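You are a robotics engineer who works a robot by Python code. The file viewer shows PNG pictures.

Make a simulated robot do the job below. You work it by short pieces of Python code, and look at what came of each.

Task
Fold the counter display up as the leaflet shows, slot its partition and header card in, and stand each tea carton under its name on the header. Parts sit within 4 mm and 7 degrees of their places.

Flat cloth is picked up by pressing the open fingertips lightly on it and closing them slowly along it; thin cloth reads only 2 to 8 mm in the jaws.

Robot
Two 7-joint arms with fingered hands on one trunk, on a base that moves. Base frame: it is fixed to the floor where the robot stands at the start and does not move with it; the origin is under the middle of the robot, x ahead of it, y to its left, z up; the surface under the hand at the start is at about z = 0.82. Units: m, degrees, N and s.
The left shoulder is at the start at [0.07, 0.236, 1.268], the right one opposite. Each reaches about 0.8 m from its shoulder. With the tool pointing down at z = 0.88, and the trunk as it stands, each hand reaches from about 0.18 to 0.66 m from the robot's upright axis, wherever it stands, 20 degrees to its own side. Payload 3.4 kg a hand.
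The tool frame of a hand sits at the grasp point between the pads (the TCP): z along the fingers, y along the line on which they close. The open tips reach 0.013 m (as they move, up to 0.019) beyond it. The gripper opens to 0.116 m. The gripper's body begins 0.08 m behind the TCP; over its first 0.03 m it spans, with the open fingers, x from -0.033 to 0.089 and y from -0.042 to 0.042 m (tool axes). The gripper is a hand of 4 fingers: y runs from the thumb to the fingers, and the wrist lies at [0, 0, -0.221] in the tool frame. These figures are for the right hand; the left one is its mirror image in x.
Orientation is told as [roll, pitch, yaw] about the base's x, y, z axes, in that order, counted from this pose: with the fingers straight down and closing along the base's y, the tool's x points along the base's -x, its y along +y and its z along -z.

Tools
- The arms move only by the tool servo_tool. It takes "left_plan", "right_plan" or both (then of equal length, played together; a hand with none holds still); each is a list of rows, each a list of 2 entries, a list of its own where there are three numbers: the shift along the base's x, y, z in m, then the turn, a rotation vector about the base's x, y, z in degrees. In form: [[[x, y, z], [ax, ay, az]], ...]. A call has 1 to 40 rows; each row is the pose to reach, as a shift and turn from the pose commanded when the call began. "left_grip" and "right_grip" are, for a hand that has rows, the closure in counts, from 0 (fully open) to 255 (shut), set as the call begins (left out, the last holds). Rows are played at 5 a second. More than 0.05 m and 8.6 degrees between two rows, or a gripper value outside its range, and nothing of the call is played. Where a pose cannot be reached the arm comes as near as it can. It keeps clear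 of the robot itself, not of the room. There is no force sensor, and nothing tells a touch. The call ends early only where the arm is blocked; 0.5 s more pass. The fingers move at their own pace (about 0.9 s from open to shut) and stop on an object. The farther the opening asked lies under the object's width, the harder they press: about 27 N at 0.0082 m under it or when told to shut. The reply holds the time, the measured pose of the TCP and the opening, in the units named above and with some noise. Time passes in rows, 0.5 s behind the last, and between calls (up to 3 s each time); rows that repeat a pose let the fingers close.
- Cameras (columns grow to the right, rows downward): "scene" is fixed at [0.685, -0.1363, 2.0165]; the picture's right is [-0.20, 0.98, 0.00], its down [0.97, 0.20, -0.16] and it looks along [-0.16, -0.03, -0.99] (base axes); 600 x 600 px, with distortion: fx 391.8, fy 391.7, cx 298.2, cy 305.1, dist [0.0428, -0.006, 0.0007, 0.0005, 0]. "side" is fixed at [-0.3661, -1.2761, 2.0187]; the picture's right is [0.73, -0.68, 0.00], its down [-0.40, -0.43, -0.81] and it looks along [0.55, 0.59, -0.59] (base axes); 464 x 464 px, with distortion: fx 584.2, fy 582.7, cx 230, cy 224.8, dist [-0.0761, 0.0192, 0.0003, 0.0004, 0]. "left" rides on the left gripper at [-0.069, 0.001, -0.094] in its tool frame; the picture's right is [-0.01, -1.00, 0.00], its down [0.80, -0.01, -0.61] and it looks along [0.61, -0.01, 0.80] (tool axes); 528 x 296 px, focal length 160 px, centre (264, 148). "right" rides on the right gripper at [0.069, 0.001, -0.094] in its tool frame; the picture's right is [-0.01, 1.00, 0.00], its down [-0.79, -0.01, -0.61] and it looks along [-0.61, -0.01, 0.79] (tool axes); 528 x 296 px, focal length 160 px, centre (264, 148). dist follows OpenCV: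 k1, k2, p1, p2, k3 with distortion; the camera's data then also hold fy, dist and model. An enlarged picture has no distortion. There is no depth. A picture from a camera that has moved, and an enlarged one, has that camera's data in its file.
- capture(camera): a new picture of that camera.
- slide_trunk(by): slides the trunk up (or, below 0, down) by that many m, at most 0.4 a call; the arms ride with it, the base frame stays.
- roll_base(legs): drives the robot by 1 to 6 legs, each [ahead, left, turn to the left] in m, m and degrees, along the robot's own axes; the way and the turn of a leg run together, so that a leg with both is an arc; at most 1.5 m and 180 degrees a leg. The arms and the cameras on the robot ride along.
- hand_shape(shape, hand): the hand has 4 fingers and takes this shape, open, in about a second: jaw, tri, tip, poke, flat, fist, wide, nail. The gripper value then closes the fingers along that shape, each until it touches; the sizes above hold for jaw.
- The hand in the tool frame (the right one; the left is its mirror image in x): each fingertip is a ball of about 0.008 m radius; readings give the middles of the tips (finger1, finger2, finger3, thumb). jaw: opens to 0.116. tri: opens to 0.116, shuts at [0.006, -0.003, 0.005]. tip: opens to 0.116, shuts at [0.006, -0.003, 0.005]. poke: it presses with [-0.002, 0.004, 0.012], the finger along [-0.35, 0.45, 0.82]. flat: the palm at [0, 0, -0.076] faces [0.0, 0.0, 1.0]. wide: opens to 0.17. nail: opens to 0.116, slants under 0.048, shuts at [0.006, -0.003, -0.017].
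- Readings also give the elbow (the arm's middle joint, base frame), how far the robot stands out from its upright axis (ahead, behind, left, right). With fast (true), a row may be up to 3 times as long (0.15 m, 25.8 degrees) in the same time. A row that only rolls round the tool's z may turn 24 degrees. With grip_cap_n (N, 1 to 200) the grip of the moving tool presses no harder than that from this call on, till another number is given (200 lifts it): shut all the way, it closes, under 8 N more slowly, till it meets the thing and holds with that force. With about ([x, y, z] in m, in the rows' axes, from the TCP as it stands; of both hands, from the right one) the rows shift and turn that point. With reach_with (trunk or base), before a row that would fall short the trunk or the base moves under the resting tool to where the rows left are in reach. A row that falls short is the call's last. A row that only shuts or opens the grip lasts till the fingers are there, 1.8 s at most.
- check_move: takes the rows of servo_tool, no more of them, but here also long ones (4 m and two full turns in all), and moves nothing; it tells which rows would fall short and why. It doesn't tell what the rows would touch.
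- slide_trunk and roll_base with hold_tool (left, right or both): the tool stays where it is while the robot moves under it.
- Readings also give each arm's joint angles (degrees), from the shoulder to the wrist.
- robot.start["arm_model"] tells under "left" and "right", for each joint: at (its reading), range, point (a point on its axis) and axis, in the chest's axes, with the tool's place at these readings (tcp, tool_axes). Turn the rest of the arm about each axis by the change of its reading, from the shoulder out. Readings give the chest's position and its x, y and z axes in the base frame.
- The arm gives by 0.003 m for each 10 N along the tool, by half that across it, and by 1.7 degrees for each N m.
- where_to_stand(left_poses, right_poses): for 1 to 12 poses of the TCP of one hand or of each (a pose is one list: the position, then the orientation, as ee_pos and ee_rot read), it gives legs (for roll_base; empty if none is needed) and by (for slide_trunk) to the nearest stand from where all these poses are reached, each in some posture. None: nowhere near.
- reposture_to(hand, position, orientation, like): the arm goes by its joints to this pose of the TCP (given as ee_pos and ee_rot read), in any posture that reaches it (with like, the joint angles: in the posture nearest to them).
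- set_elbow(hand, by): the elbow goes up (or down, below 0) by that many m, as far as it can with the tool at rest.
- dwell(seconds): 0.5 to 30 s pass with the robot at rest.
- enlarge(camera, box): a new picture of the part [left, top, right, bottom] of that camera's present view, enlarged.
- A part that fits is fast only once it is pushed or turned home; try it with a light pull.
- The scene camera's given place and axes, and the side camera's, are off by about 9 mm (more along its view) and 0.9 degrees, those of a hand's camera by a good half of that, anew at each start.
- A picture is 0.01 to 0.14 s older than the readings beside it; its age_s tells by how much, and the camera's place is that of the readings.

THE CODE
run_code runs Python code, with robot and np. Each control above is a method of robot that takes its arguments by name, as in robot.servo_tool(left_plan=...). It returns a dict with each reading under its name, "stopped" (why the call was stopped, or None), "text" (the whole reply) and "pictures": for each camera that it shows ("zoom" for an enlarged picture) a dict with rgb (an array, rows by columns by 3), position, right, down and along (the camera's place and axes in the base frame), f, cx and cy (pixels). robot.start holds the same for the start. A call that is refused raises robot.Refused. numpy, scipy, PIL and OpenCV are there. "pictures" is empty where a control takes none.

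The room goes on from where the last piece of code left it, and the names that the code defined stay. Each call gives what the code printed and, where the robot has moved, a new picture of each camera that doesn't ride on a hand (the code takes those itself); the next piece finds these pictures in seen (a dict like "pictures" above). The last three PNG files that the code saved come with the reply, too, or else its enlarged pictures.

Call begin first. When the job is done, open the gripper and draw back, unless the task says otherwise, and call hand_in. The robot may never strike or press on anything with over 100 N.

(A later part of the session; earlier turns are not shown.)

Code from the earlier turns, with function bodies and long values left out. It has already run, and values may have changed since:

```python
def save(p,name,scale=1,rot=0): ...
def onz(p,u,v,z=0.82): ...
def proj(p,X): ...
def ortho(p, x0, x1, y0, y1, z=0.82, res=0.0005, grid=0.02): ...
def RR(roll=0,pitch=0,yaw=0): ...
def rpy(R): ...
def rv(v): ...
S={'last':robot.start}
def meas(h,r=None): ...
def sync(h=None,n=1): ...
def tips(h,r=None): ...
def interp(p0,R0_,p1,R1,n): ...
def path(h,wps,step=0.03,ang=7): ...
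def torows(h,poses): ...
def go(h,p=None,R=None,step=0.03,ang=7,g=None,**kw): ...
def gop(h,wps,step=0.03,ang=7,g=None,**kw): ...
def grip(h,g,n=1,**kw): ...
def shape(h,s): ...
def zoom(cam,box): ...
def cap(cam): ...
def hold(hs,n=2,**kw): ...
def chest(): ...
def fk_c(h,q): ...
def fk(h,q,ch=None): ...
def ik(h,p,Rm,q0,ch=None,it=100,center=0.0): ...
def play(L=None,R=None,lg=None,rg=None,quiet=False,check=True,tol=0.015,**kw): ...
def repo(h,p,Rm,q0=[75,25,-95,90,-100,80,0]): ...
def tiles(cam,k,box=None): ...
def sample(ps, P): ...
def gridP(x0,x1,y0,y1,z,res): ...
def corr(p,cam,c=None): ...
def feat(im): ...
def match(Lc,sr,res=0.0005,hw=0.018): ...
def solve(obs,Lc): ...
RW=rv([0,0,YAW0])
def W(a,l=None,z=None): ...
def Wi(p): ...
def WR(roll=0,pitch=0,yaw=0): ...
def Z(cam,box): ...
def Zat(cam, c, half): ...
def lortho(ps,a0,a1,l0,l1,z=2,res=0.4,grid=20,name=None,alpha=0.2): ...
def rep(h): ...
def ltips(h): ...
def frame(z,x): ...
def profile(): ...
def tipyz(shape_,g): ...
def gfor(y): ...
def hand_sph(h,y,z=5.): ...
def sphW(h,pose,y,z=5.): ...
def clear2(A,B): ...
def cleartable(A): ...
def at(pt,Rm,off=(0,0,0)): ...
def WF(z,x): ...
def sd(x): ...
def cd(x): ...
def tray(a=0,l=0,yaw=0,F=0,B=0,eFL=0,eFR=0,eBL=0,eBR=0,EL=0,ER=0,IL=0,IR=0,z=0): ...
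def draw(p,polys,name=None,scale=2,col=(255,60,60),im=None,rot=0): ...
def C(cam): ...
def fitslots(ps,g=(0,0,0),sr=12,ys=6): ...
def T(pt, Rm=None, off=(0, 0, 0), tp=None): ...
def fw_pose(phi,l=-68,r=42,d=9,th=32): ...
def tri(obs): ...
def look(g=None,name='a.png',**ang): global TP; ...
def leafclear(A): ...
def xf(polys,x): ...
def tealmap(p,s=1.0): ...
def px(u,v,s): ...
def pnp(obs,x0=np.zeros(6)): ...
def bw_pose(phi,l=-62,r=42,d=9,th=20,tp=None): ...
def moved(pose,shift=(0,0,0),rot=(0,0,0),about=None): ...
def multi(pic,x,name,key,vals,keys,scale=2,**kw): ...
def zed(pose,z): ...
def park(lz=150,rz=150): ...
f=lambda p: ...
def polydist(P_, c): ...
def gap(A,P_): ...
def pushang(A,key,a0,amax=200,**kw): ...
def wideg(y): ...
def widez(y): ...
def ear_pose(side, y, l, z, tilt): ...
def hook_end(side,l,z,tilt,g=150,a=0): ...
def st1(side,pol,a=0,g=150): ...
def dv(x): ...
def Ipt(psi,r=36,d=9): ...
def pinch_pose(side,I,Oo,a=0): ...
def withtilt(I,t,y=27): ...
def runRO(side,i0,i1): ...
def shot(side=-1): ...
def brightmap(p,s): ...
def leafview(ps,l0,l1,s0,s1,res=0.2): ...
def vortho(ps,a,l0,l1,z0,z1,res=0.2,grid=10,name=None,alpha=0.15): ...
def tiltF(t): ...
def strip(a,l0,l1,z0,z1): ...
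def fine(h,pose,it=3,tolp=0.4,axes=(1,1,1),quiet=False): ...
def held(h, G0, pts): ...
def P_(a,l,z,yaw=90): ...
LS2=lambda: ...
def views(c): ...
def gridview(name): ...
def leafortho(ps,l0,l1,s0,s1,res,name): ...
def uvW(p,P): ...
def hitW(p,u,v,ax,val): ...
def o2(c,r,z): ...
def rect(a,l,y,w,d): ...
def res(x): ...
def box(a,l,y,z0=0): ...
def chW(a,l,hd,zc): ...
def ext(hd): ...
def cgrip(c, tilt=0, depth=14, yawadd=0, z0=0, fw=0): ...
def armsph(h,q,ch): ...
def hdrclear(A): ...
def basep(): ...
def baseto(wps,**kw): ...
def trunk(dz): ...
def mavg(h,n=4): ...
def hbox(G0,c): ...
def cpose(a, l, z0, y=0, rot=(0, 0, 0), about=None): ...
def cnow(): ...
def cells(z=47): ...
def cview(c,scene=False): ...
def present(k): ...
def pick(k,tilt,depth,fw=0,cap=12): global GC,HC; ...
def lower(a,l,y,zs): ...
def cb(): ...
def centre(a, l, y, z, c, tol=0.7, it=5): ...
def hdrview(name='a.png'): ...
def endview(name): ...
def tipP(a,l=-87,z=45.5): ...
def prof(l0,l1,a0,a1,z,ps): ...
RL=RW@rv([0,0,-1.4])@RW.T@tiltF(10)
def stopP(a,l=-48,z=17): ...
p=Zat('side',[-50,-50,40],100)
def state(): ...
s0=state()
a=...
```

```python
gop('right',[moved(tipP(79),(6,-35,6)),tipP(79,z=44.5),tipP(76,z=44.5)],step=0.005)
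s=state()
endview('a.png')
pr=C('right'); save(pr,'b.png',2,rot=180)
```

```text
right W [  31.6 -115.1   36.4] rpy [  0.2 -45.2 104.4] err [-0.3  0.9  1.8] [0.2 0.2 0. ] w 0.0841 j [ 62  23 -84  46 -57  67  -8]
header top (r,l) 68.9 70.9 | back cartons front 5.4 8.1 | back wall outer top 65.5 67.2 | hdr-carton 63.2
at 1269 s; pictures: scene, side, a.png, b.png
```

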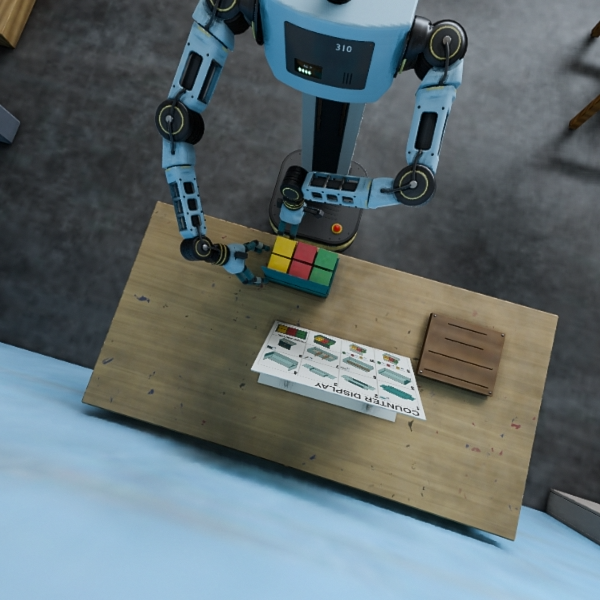

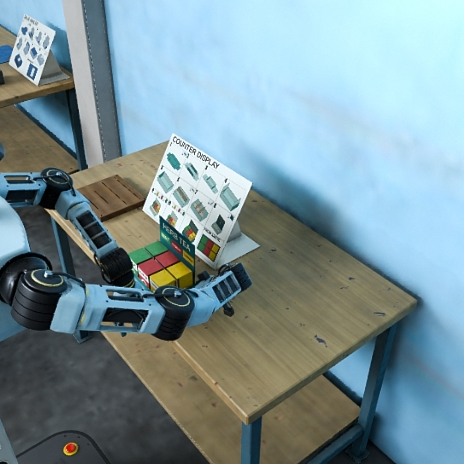

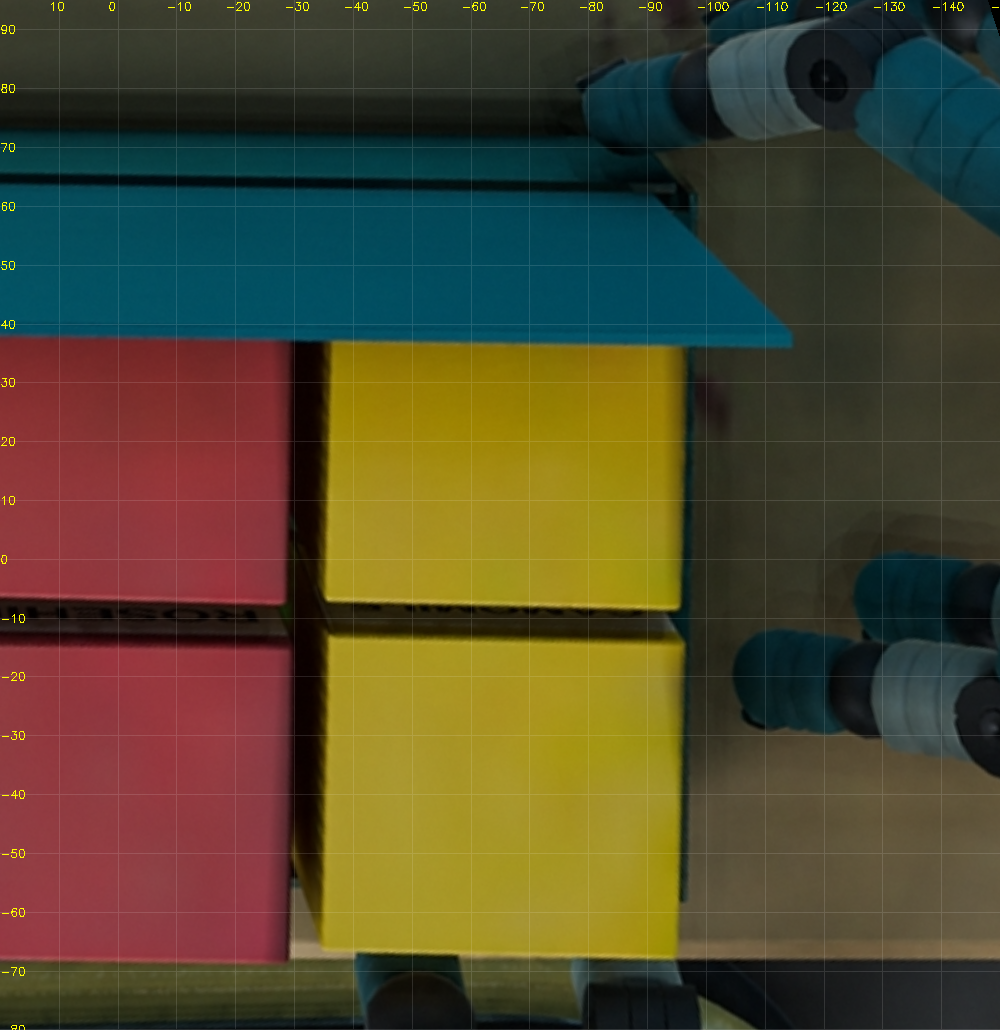

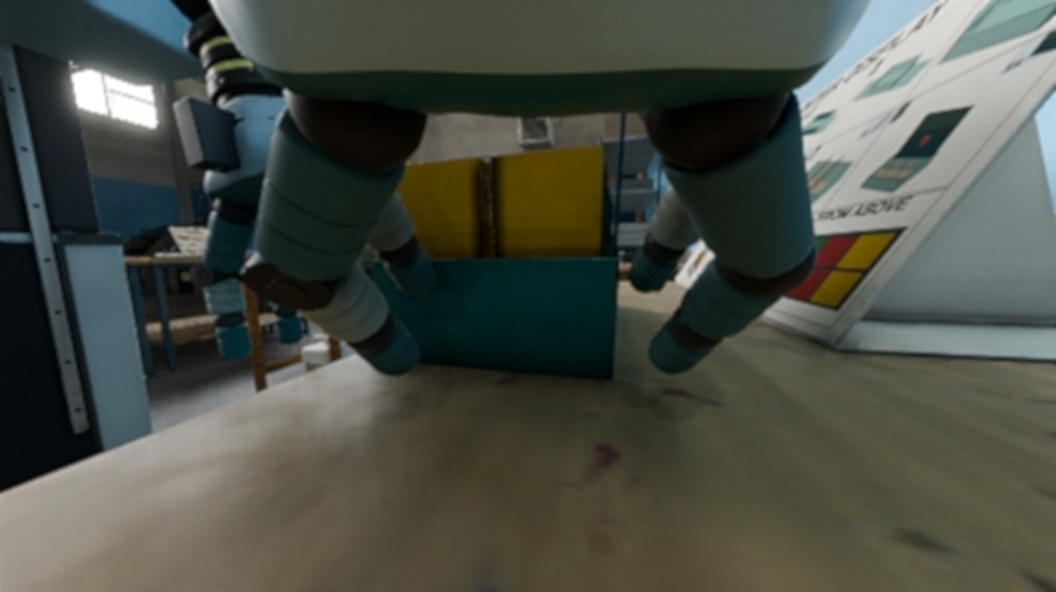

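```python
for a in np.arange(72,63.9,-1.0):
    gop('right',[tipP(a,z=44.5)]*2,step=0.001,quiet=True); print(a,end=' '); s=state()
    if (s[0]+s[1]-s[2]-s[3])/2<57.0: break
AR=a; rep('right'); rep('left'); print(S['last']['right_fingertips'],S['last']['left_fingertips'])
endview('a.png')
```

```text
72.0 header top (r,l) 69.0 71.0 | back cartons front 5.4 8.1 | back wall outer top 65.4 67.2 | hdr-carton 63.3
71.0 header top (r,l) 68.9 71.0 | back cartons front 5.3 8.0 | back wall outer top 65.4 67.1 | hdr-carton 63.3
70.0 header top (r,l) 68.9 71.0 | back cartons front 5.2 8.0 | back wall outer top 65.3 67.1 | hdr-carton 63.4
69.0 header top (r,l) 66.7 69.1 | back cartons front 4.8 7.9 | back wall outer top 64.5 66.6 | hdr-carton 61.6
68.0 header top (r,l) 58.7 61.3 | back cartons front 4.4 7.7 | back wall outer top 62.4 64.7 | hdr-carton 54.0
right W [  24.7 -115.1   34.9] rpy [  0.2 -45.3 104.2] err [0.8 0.8 0.3] [ 0.3  0.2 -0.2] w 0.0837 j [ 62  25 -84  51 -57  66  -6]
left W [-121.3  -66.    10.3] rpy [-10.    0.1  88.5] err [-0.4 -0.4 -1.6] [-0.1  0.  -0.1] w 0.0985 j [  69   14 -106   98 -124   74   91]
[[0.0187, 0.0498, 0.0042], [-0.0192, 0.0498, 0.0051], [-0.0194, -0.0499, 0.0049], [0.0187, -0.0498, 0.0049]] [[-0.0185, 0.0576, 0.0051], [0.0184, 0.058, 0.0047], [0.0189, -0.0585, 0.0046], [-0.0181, -0.0575, 0.0039]]
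at 1273 s; pictures: scene, side, a.png
```

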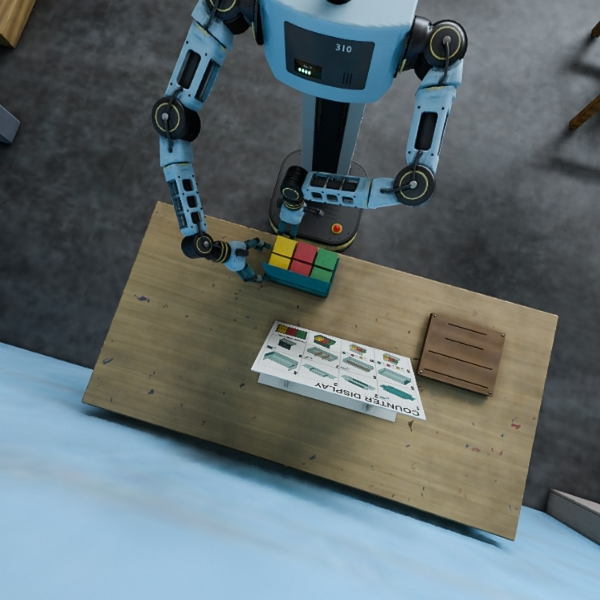

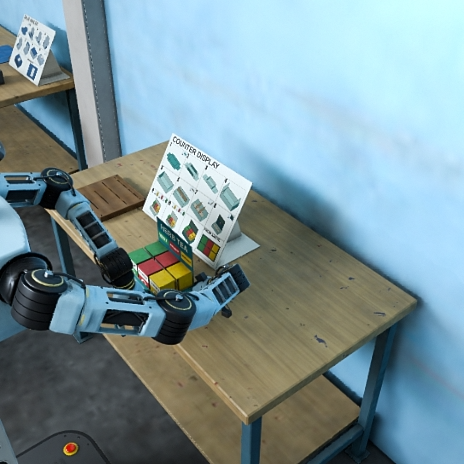

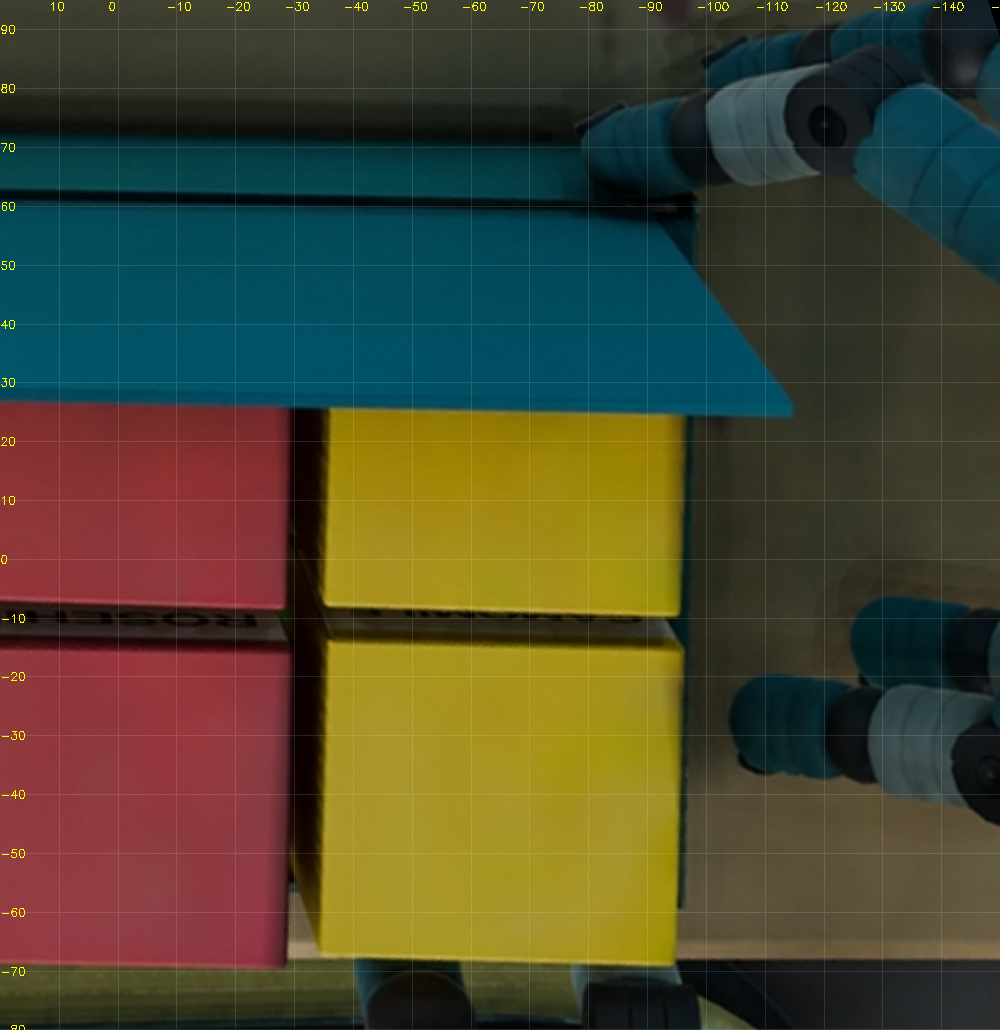

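```python
gop('right',[tipP(78,z=44.5)],step=0.0015); s=state()
gop('left',[stopP(-78,-67)],step=0.003); s=state()
gop('right',[moved(tipP(79),(4,-50,20))],step=0.01)
gop('left',[moved(stopP(-95,-67),(0,0,40)),moved(stopP(-100,-67),(0,40,140))],step=0.015)
S['last']=robot.dwell(seconds=10); s=state()
gridview('a.png')
```

```text
right W [  34.4 -114.6   35.5] rpy [  0.2 -45.2 104.5] err [0.6 1.4 0.9] [0.2 0.2 0.1] w 0.0838 j [ 62  22 -84  45 -57  68  -8]
header top (r,l) 59.4 61.5 | back cartons front 5.3 8.0 | back wall outer top 62.7 64.6 | hdr-carton 53.8
left W [-135.5  -66.9   10.8] rpy [-10.1   0.1  88.5] err [ 0.5 -1.4 -1.1] [-0.1 -0.1 -0.1] w 0.0997 j [  69   14 -106  101 -126   74   94]
header top (r,l) 59.2 61.4 | back cartons front 5.1 7.9 | back wall outer top 62.6 64.5 | hdr-carton 53.8
right W [  38.7 -165.7   57.7] rpy [  0.2 -45.2 104.5] err [-0.2  0.2  2.1] [0.2 0.2 0.1] w 0.0838 j [ 64  29 -82  48 -56  72  -9]
left W [-157.7  -27.3  149.5] rpy [-10.1   0.2  88.5] err [ 0.3 -1.7 -2.4] [-0.2 -0.1 -0.1] w 0.0997 j [  81   26  -95  124 -112   88   96]
header top (r,l) 59.2 61.4 | back cartons front 5.1 7.9 | back wall outer top 62.6 64.5 | hdr-carton 53.8
at 1291 s; pictures: scene, side, a.png
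```

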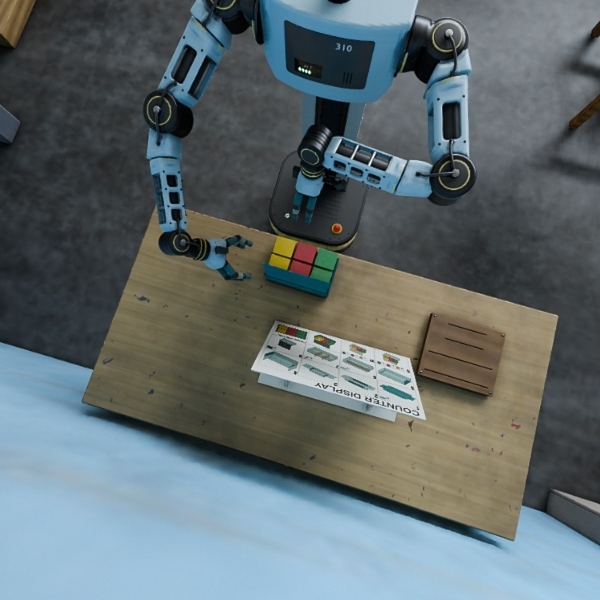

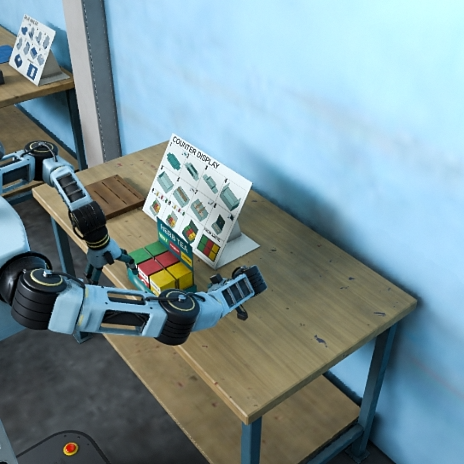

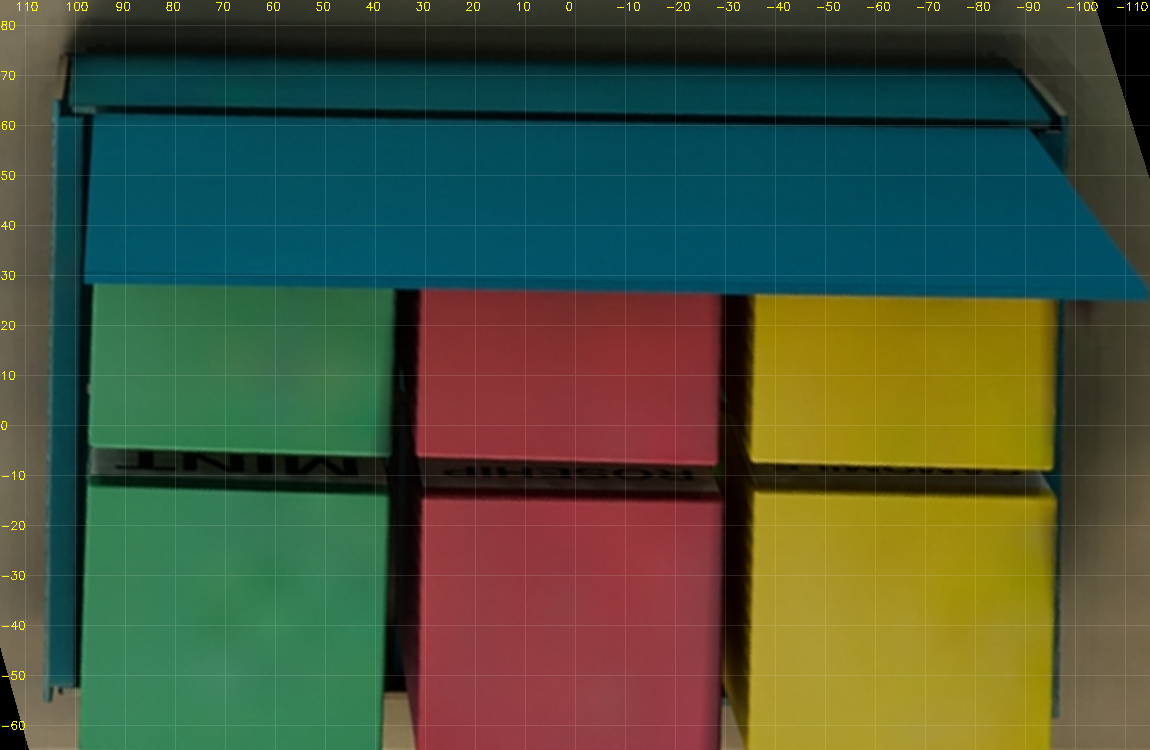

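```python
pr=Zat('right',[5,-95,55],130); save(pr,'b.png',2,rot=180)
gop('right',[(W([20,-260,160]),WR(0,-20,95)),(W([-120,-470,230]),WR(0,0,60))],step=0.03,ang=6,g=0)
gop('left',[P_(-150,200,240,90)],step=0.03,g=0)
baseto([(-640,40,1.5)])
ps=Zat('scene',[8,2,80],135); lortho(ps,-65,85,-115,115,z=100.5,res=0.2,grid=10,name='a.png',alpha=0.12)
p=Zat('side',[10,0,95],150); save(p,'c.png',2)
s=state()
```

```text
right W [-120.  -469.4  231.7] rpy [ 0.1 -0.3 59.9] err [0.  0.6 1.7] [ 0.3 -0.1 -0.1] w 0.1157 j [ 90  93 -86 116 -88  94  54]
left W [-149.   197.1  239.7] rpy [-0.1  0.2 89.9] err [ 1.  -2.9 -0.3] [-0.2 -0.1 -0.1] w 0.1154 j [ 88  73 -81 131 -86  95  56]
base [-643.8   36.4    1.6] None []
right W [-254.4 -372.5  232.5] rpy [ 0.  -0.1 60. ] err [0. 0. 0.] [0. 0. 0.] w 0.1157 j [ 90  93 -86 116 -88  94  54]
header top (r,l) 59.3 61.7 | back cartons front 5.1 8.0 | back wall outer top 62.6 64.5 | hdr-carton 54.0
at 1300 s; pictures: scene, side, b.png, a.png, c.png
```

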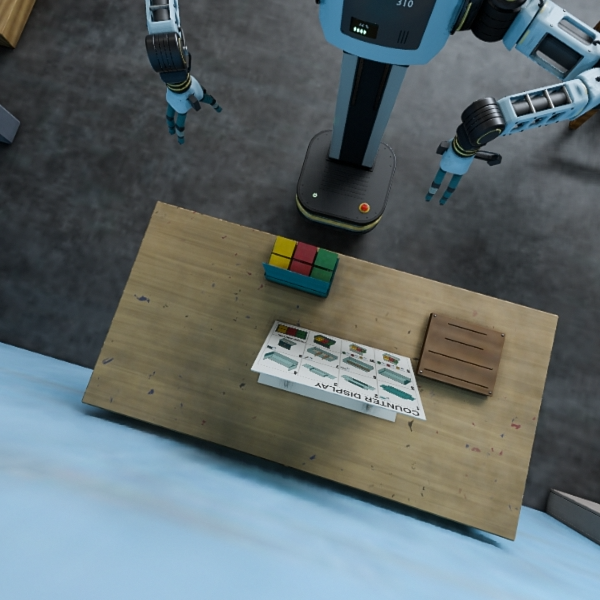

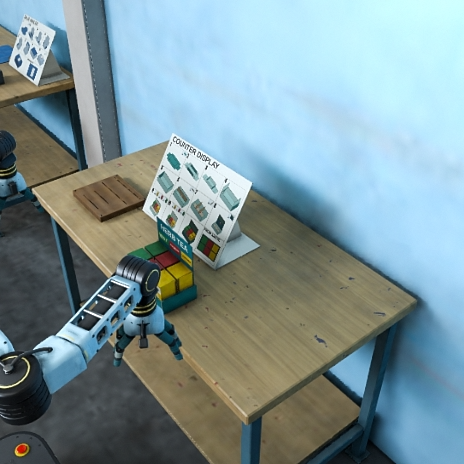

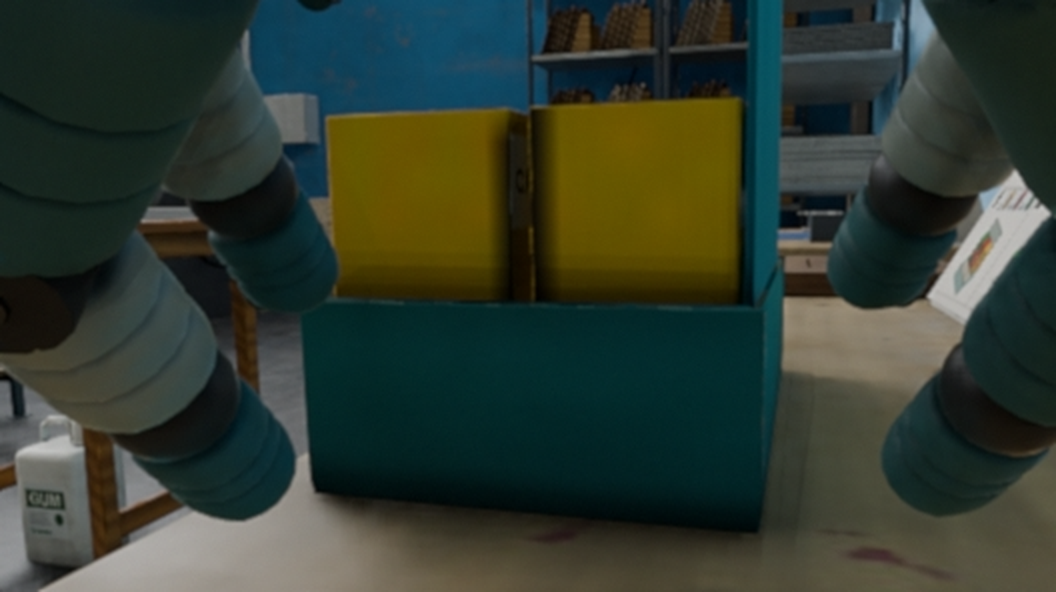

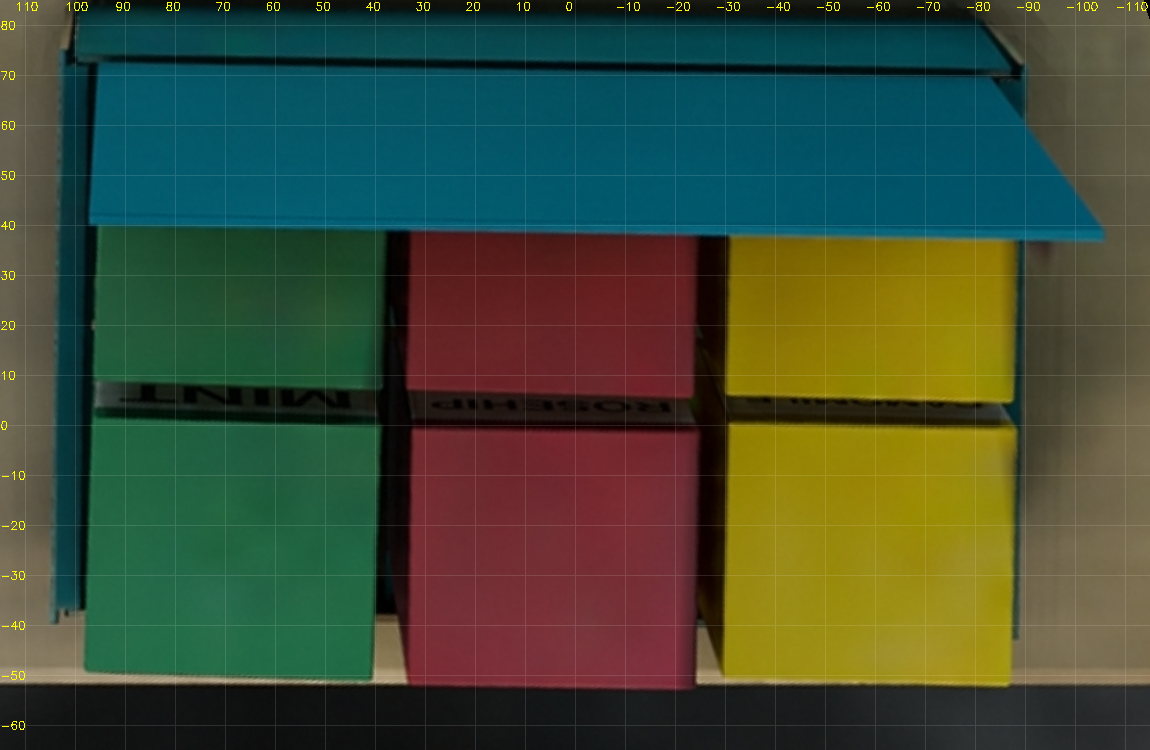

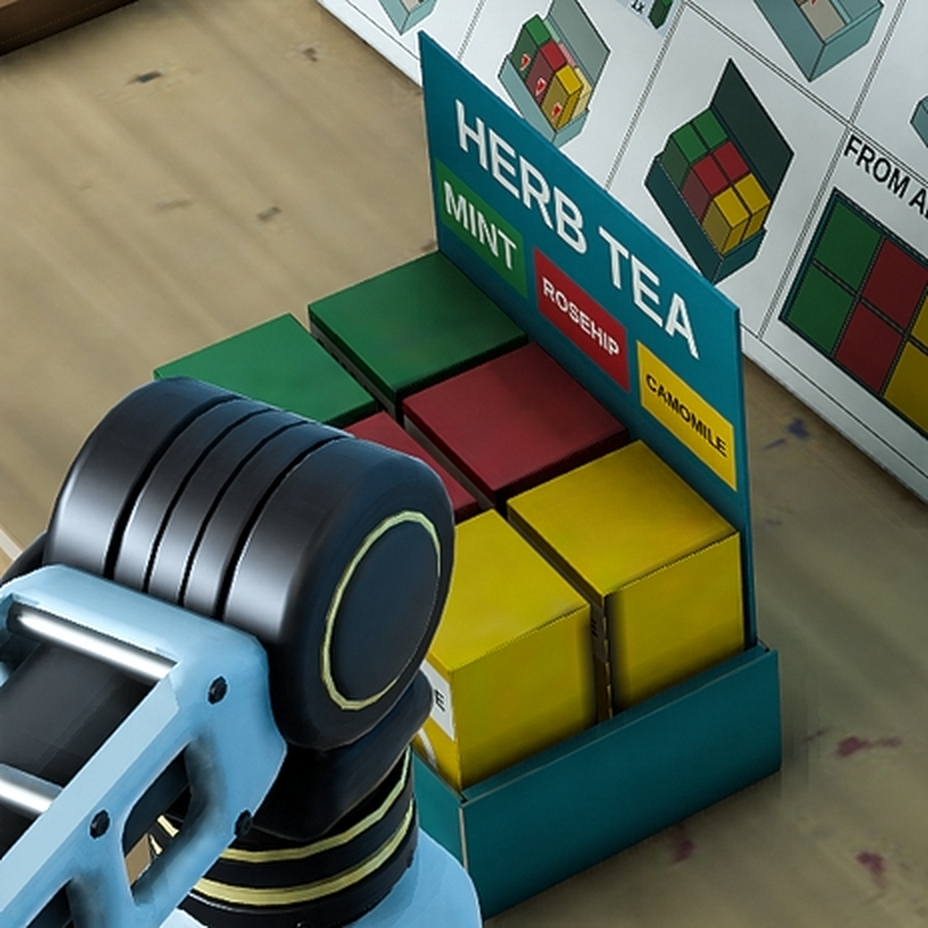

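```python
baseto([(-820,40,1.6)])
S['last']=robot.dwell(seconds=15); s=state()
p=Zat('side',[5,0,90],150); save(p,'c.png',2)
ps=[corr(q,'scene') for q in tiles('scene',6,[245,310,435,430])]; leafortho(ps,-35,400,0,310,0.6,'b.png')
```

```text
base [-815.1   41.4    1.6] None []
right W [-431.  -368.4  232.1] rpy [-0.  -0.2 60. ] err [0. 0. 0.] [0. 0. 0.] w 0.1157 j [ 90  93 -86 116 -88  94  54]
header top (r,l) 59.3 61.7 | back cartons front 5.1 8.0 | back wall outer top 62.6 64.5 | hdr-carton 54.0
at 1317 s; pictures: scene, side, c.png, b.png
```

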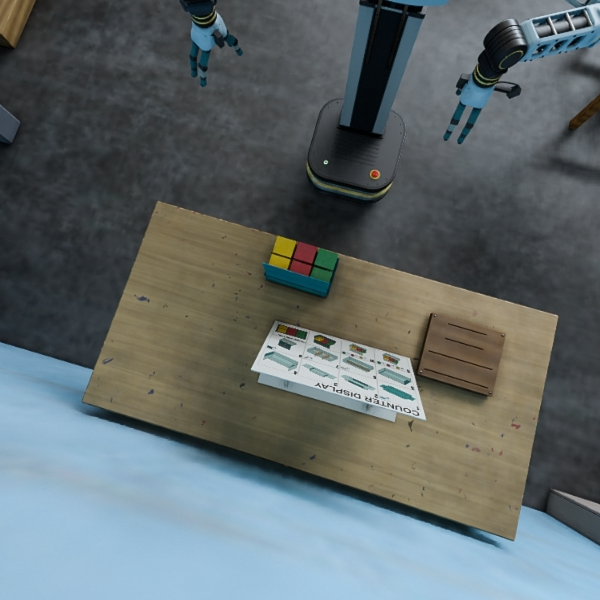

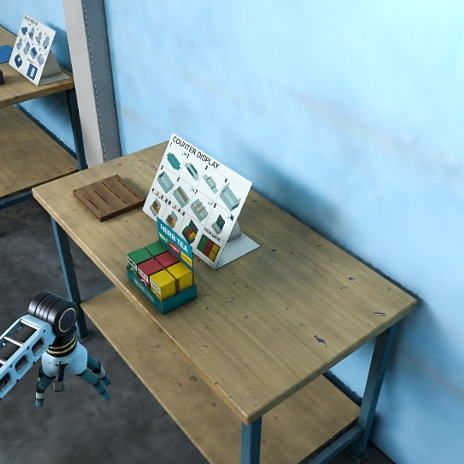

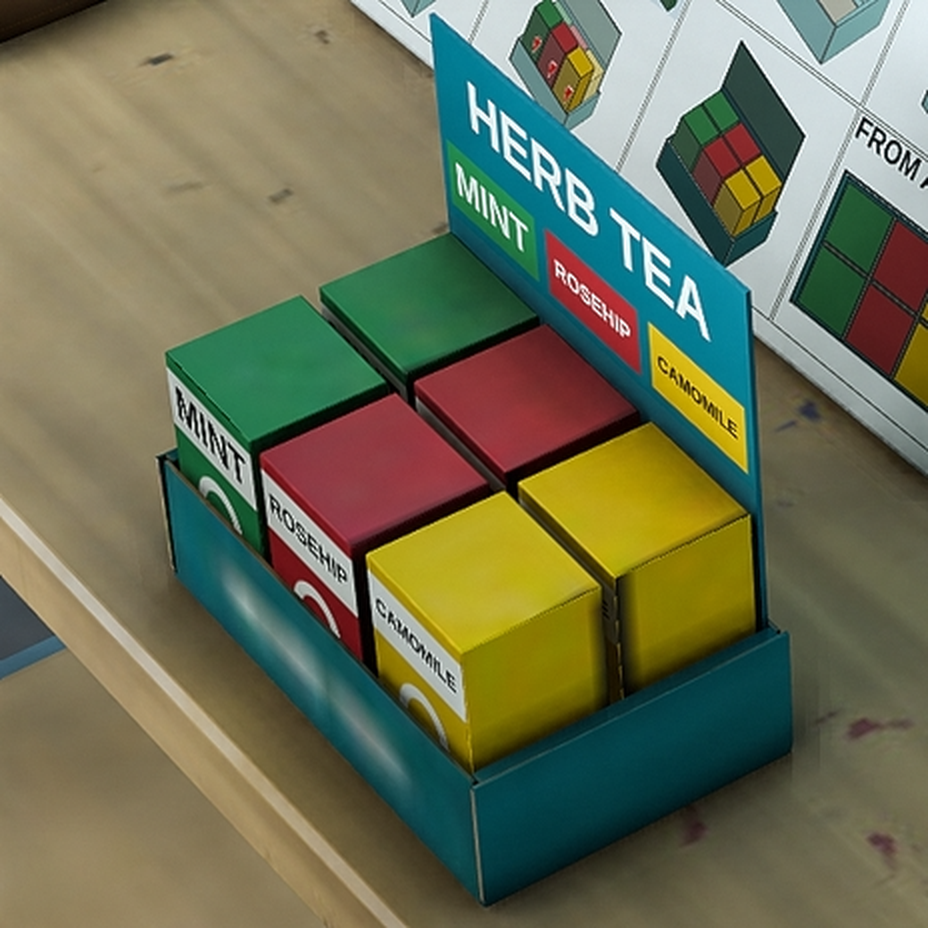

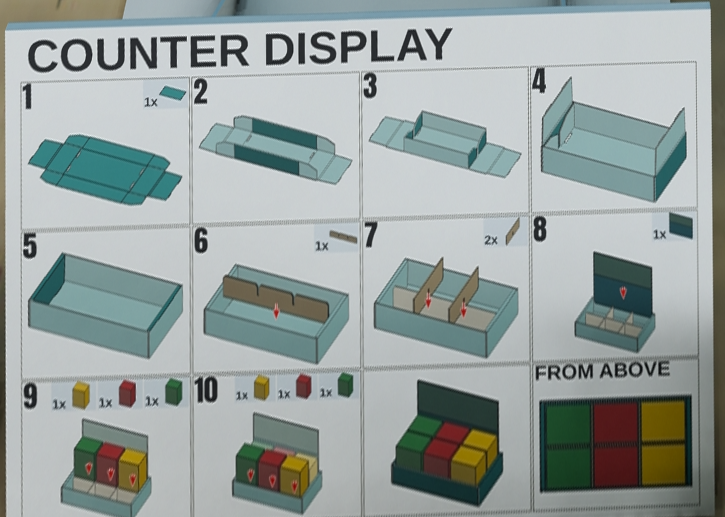

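Request:
hand_in()

```text
Handed in.
```

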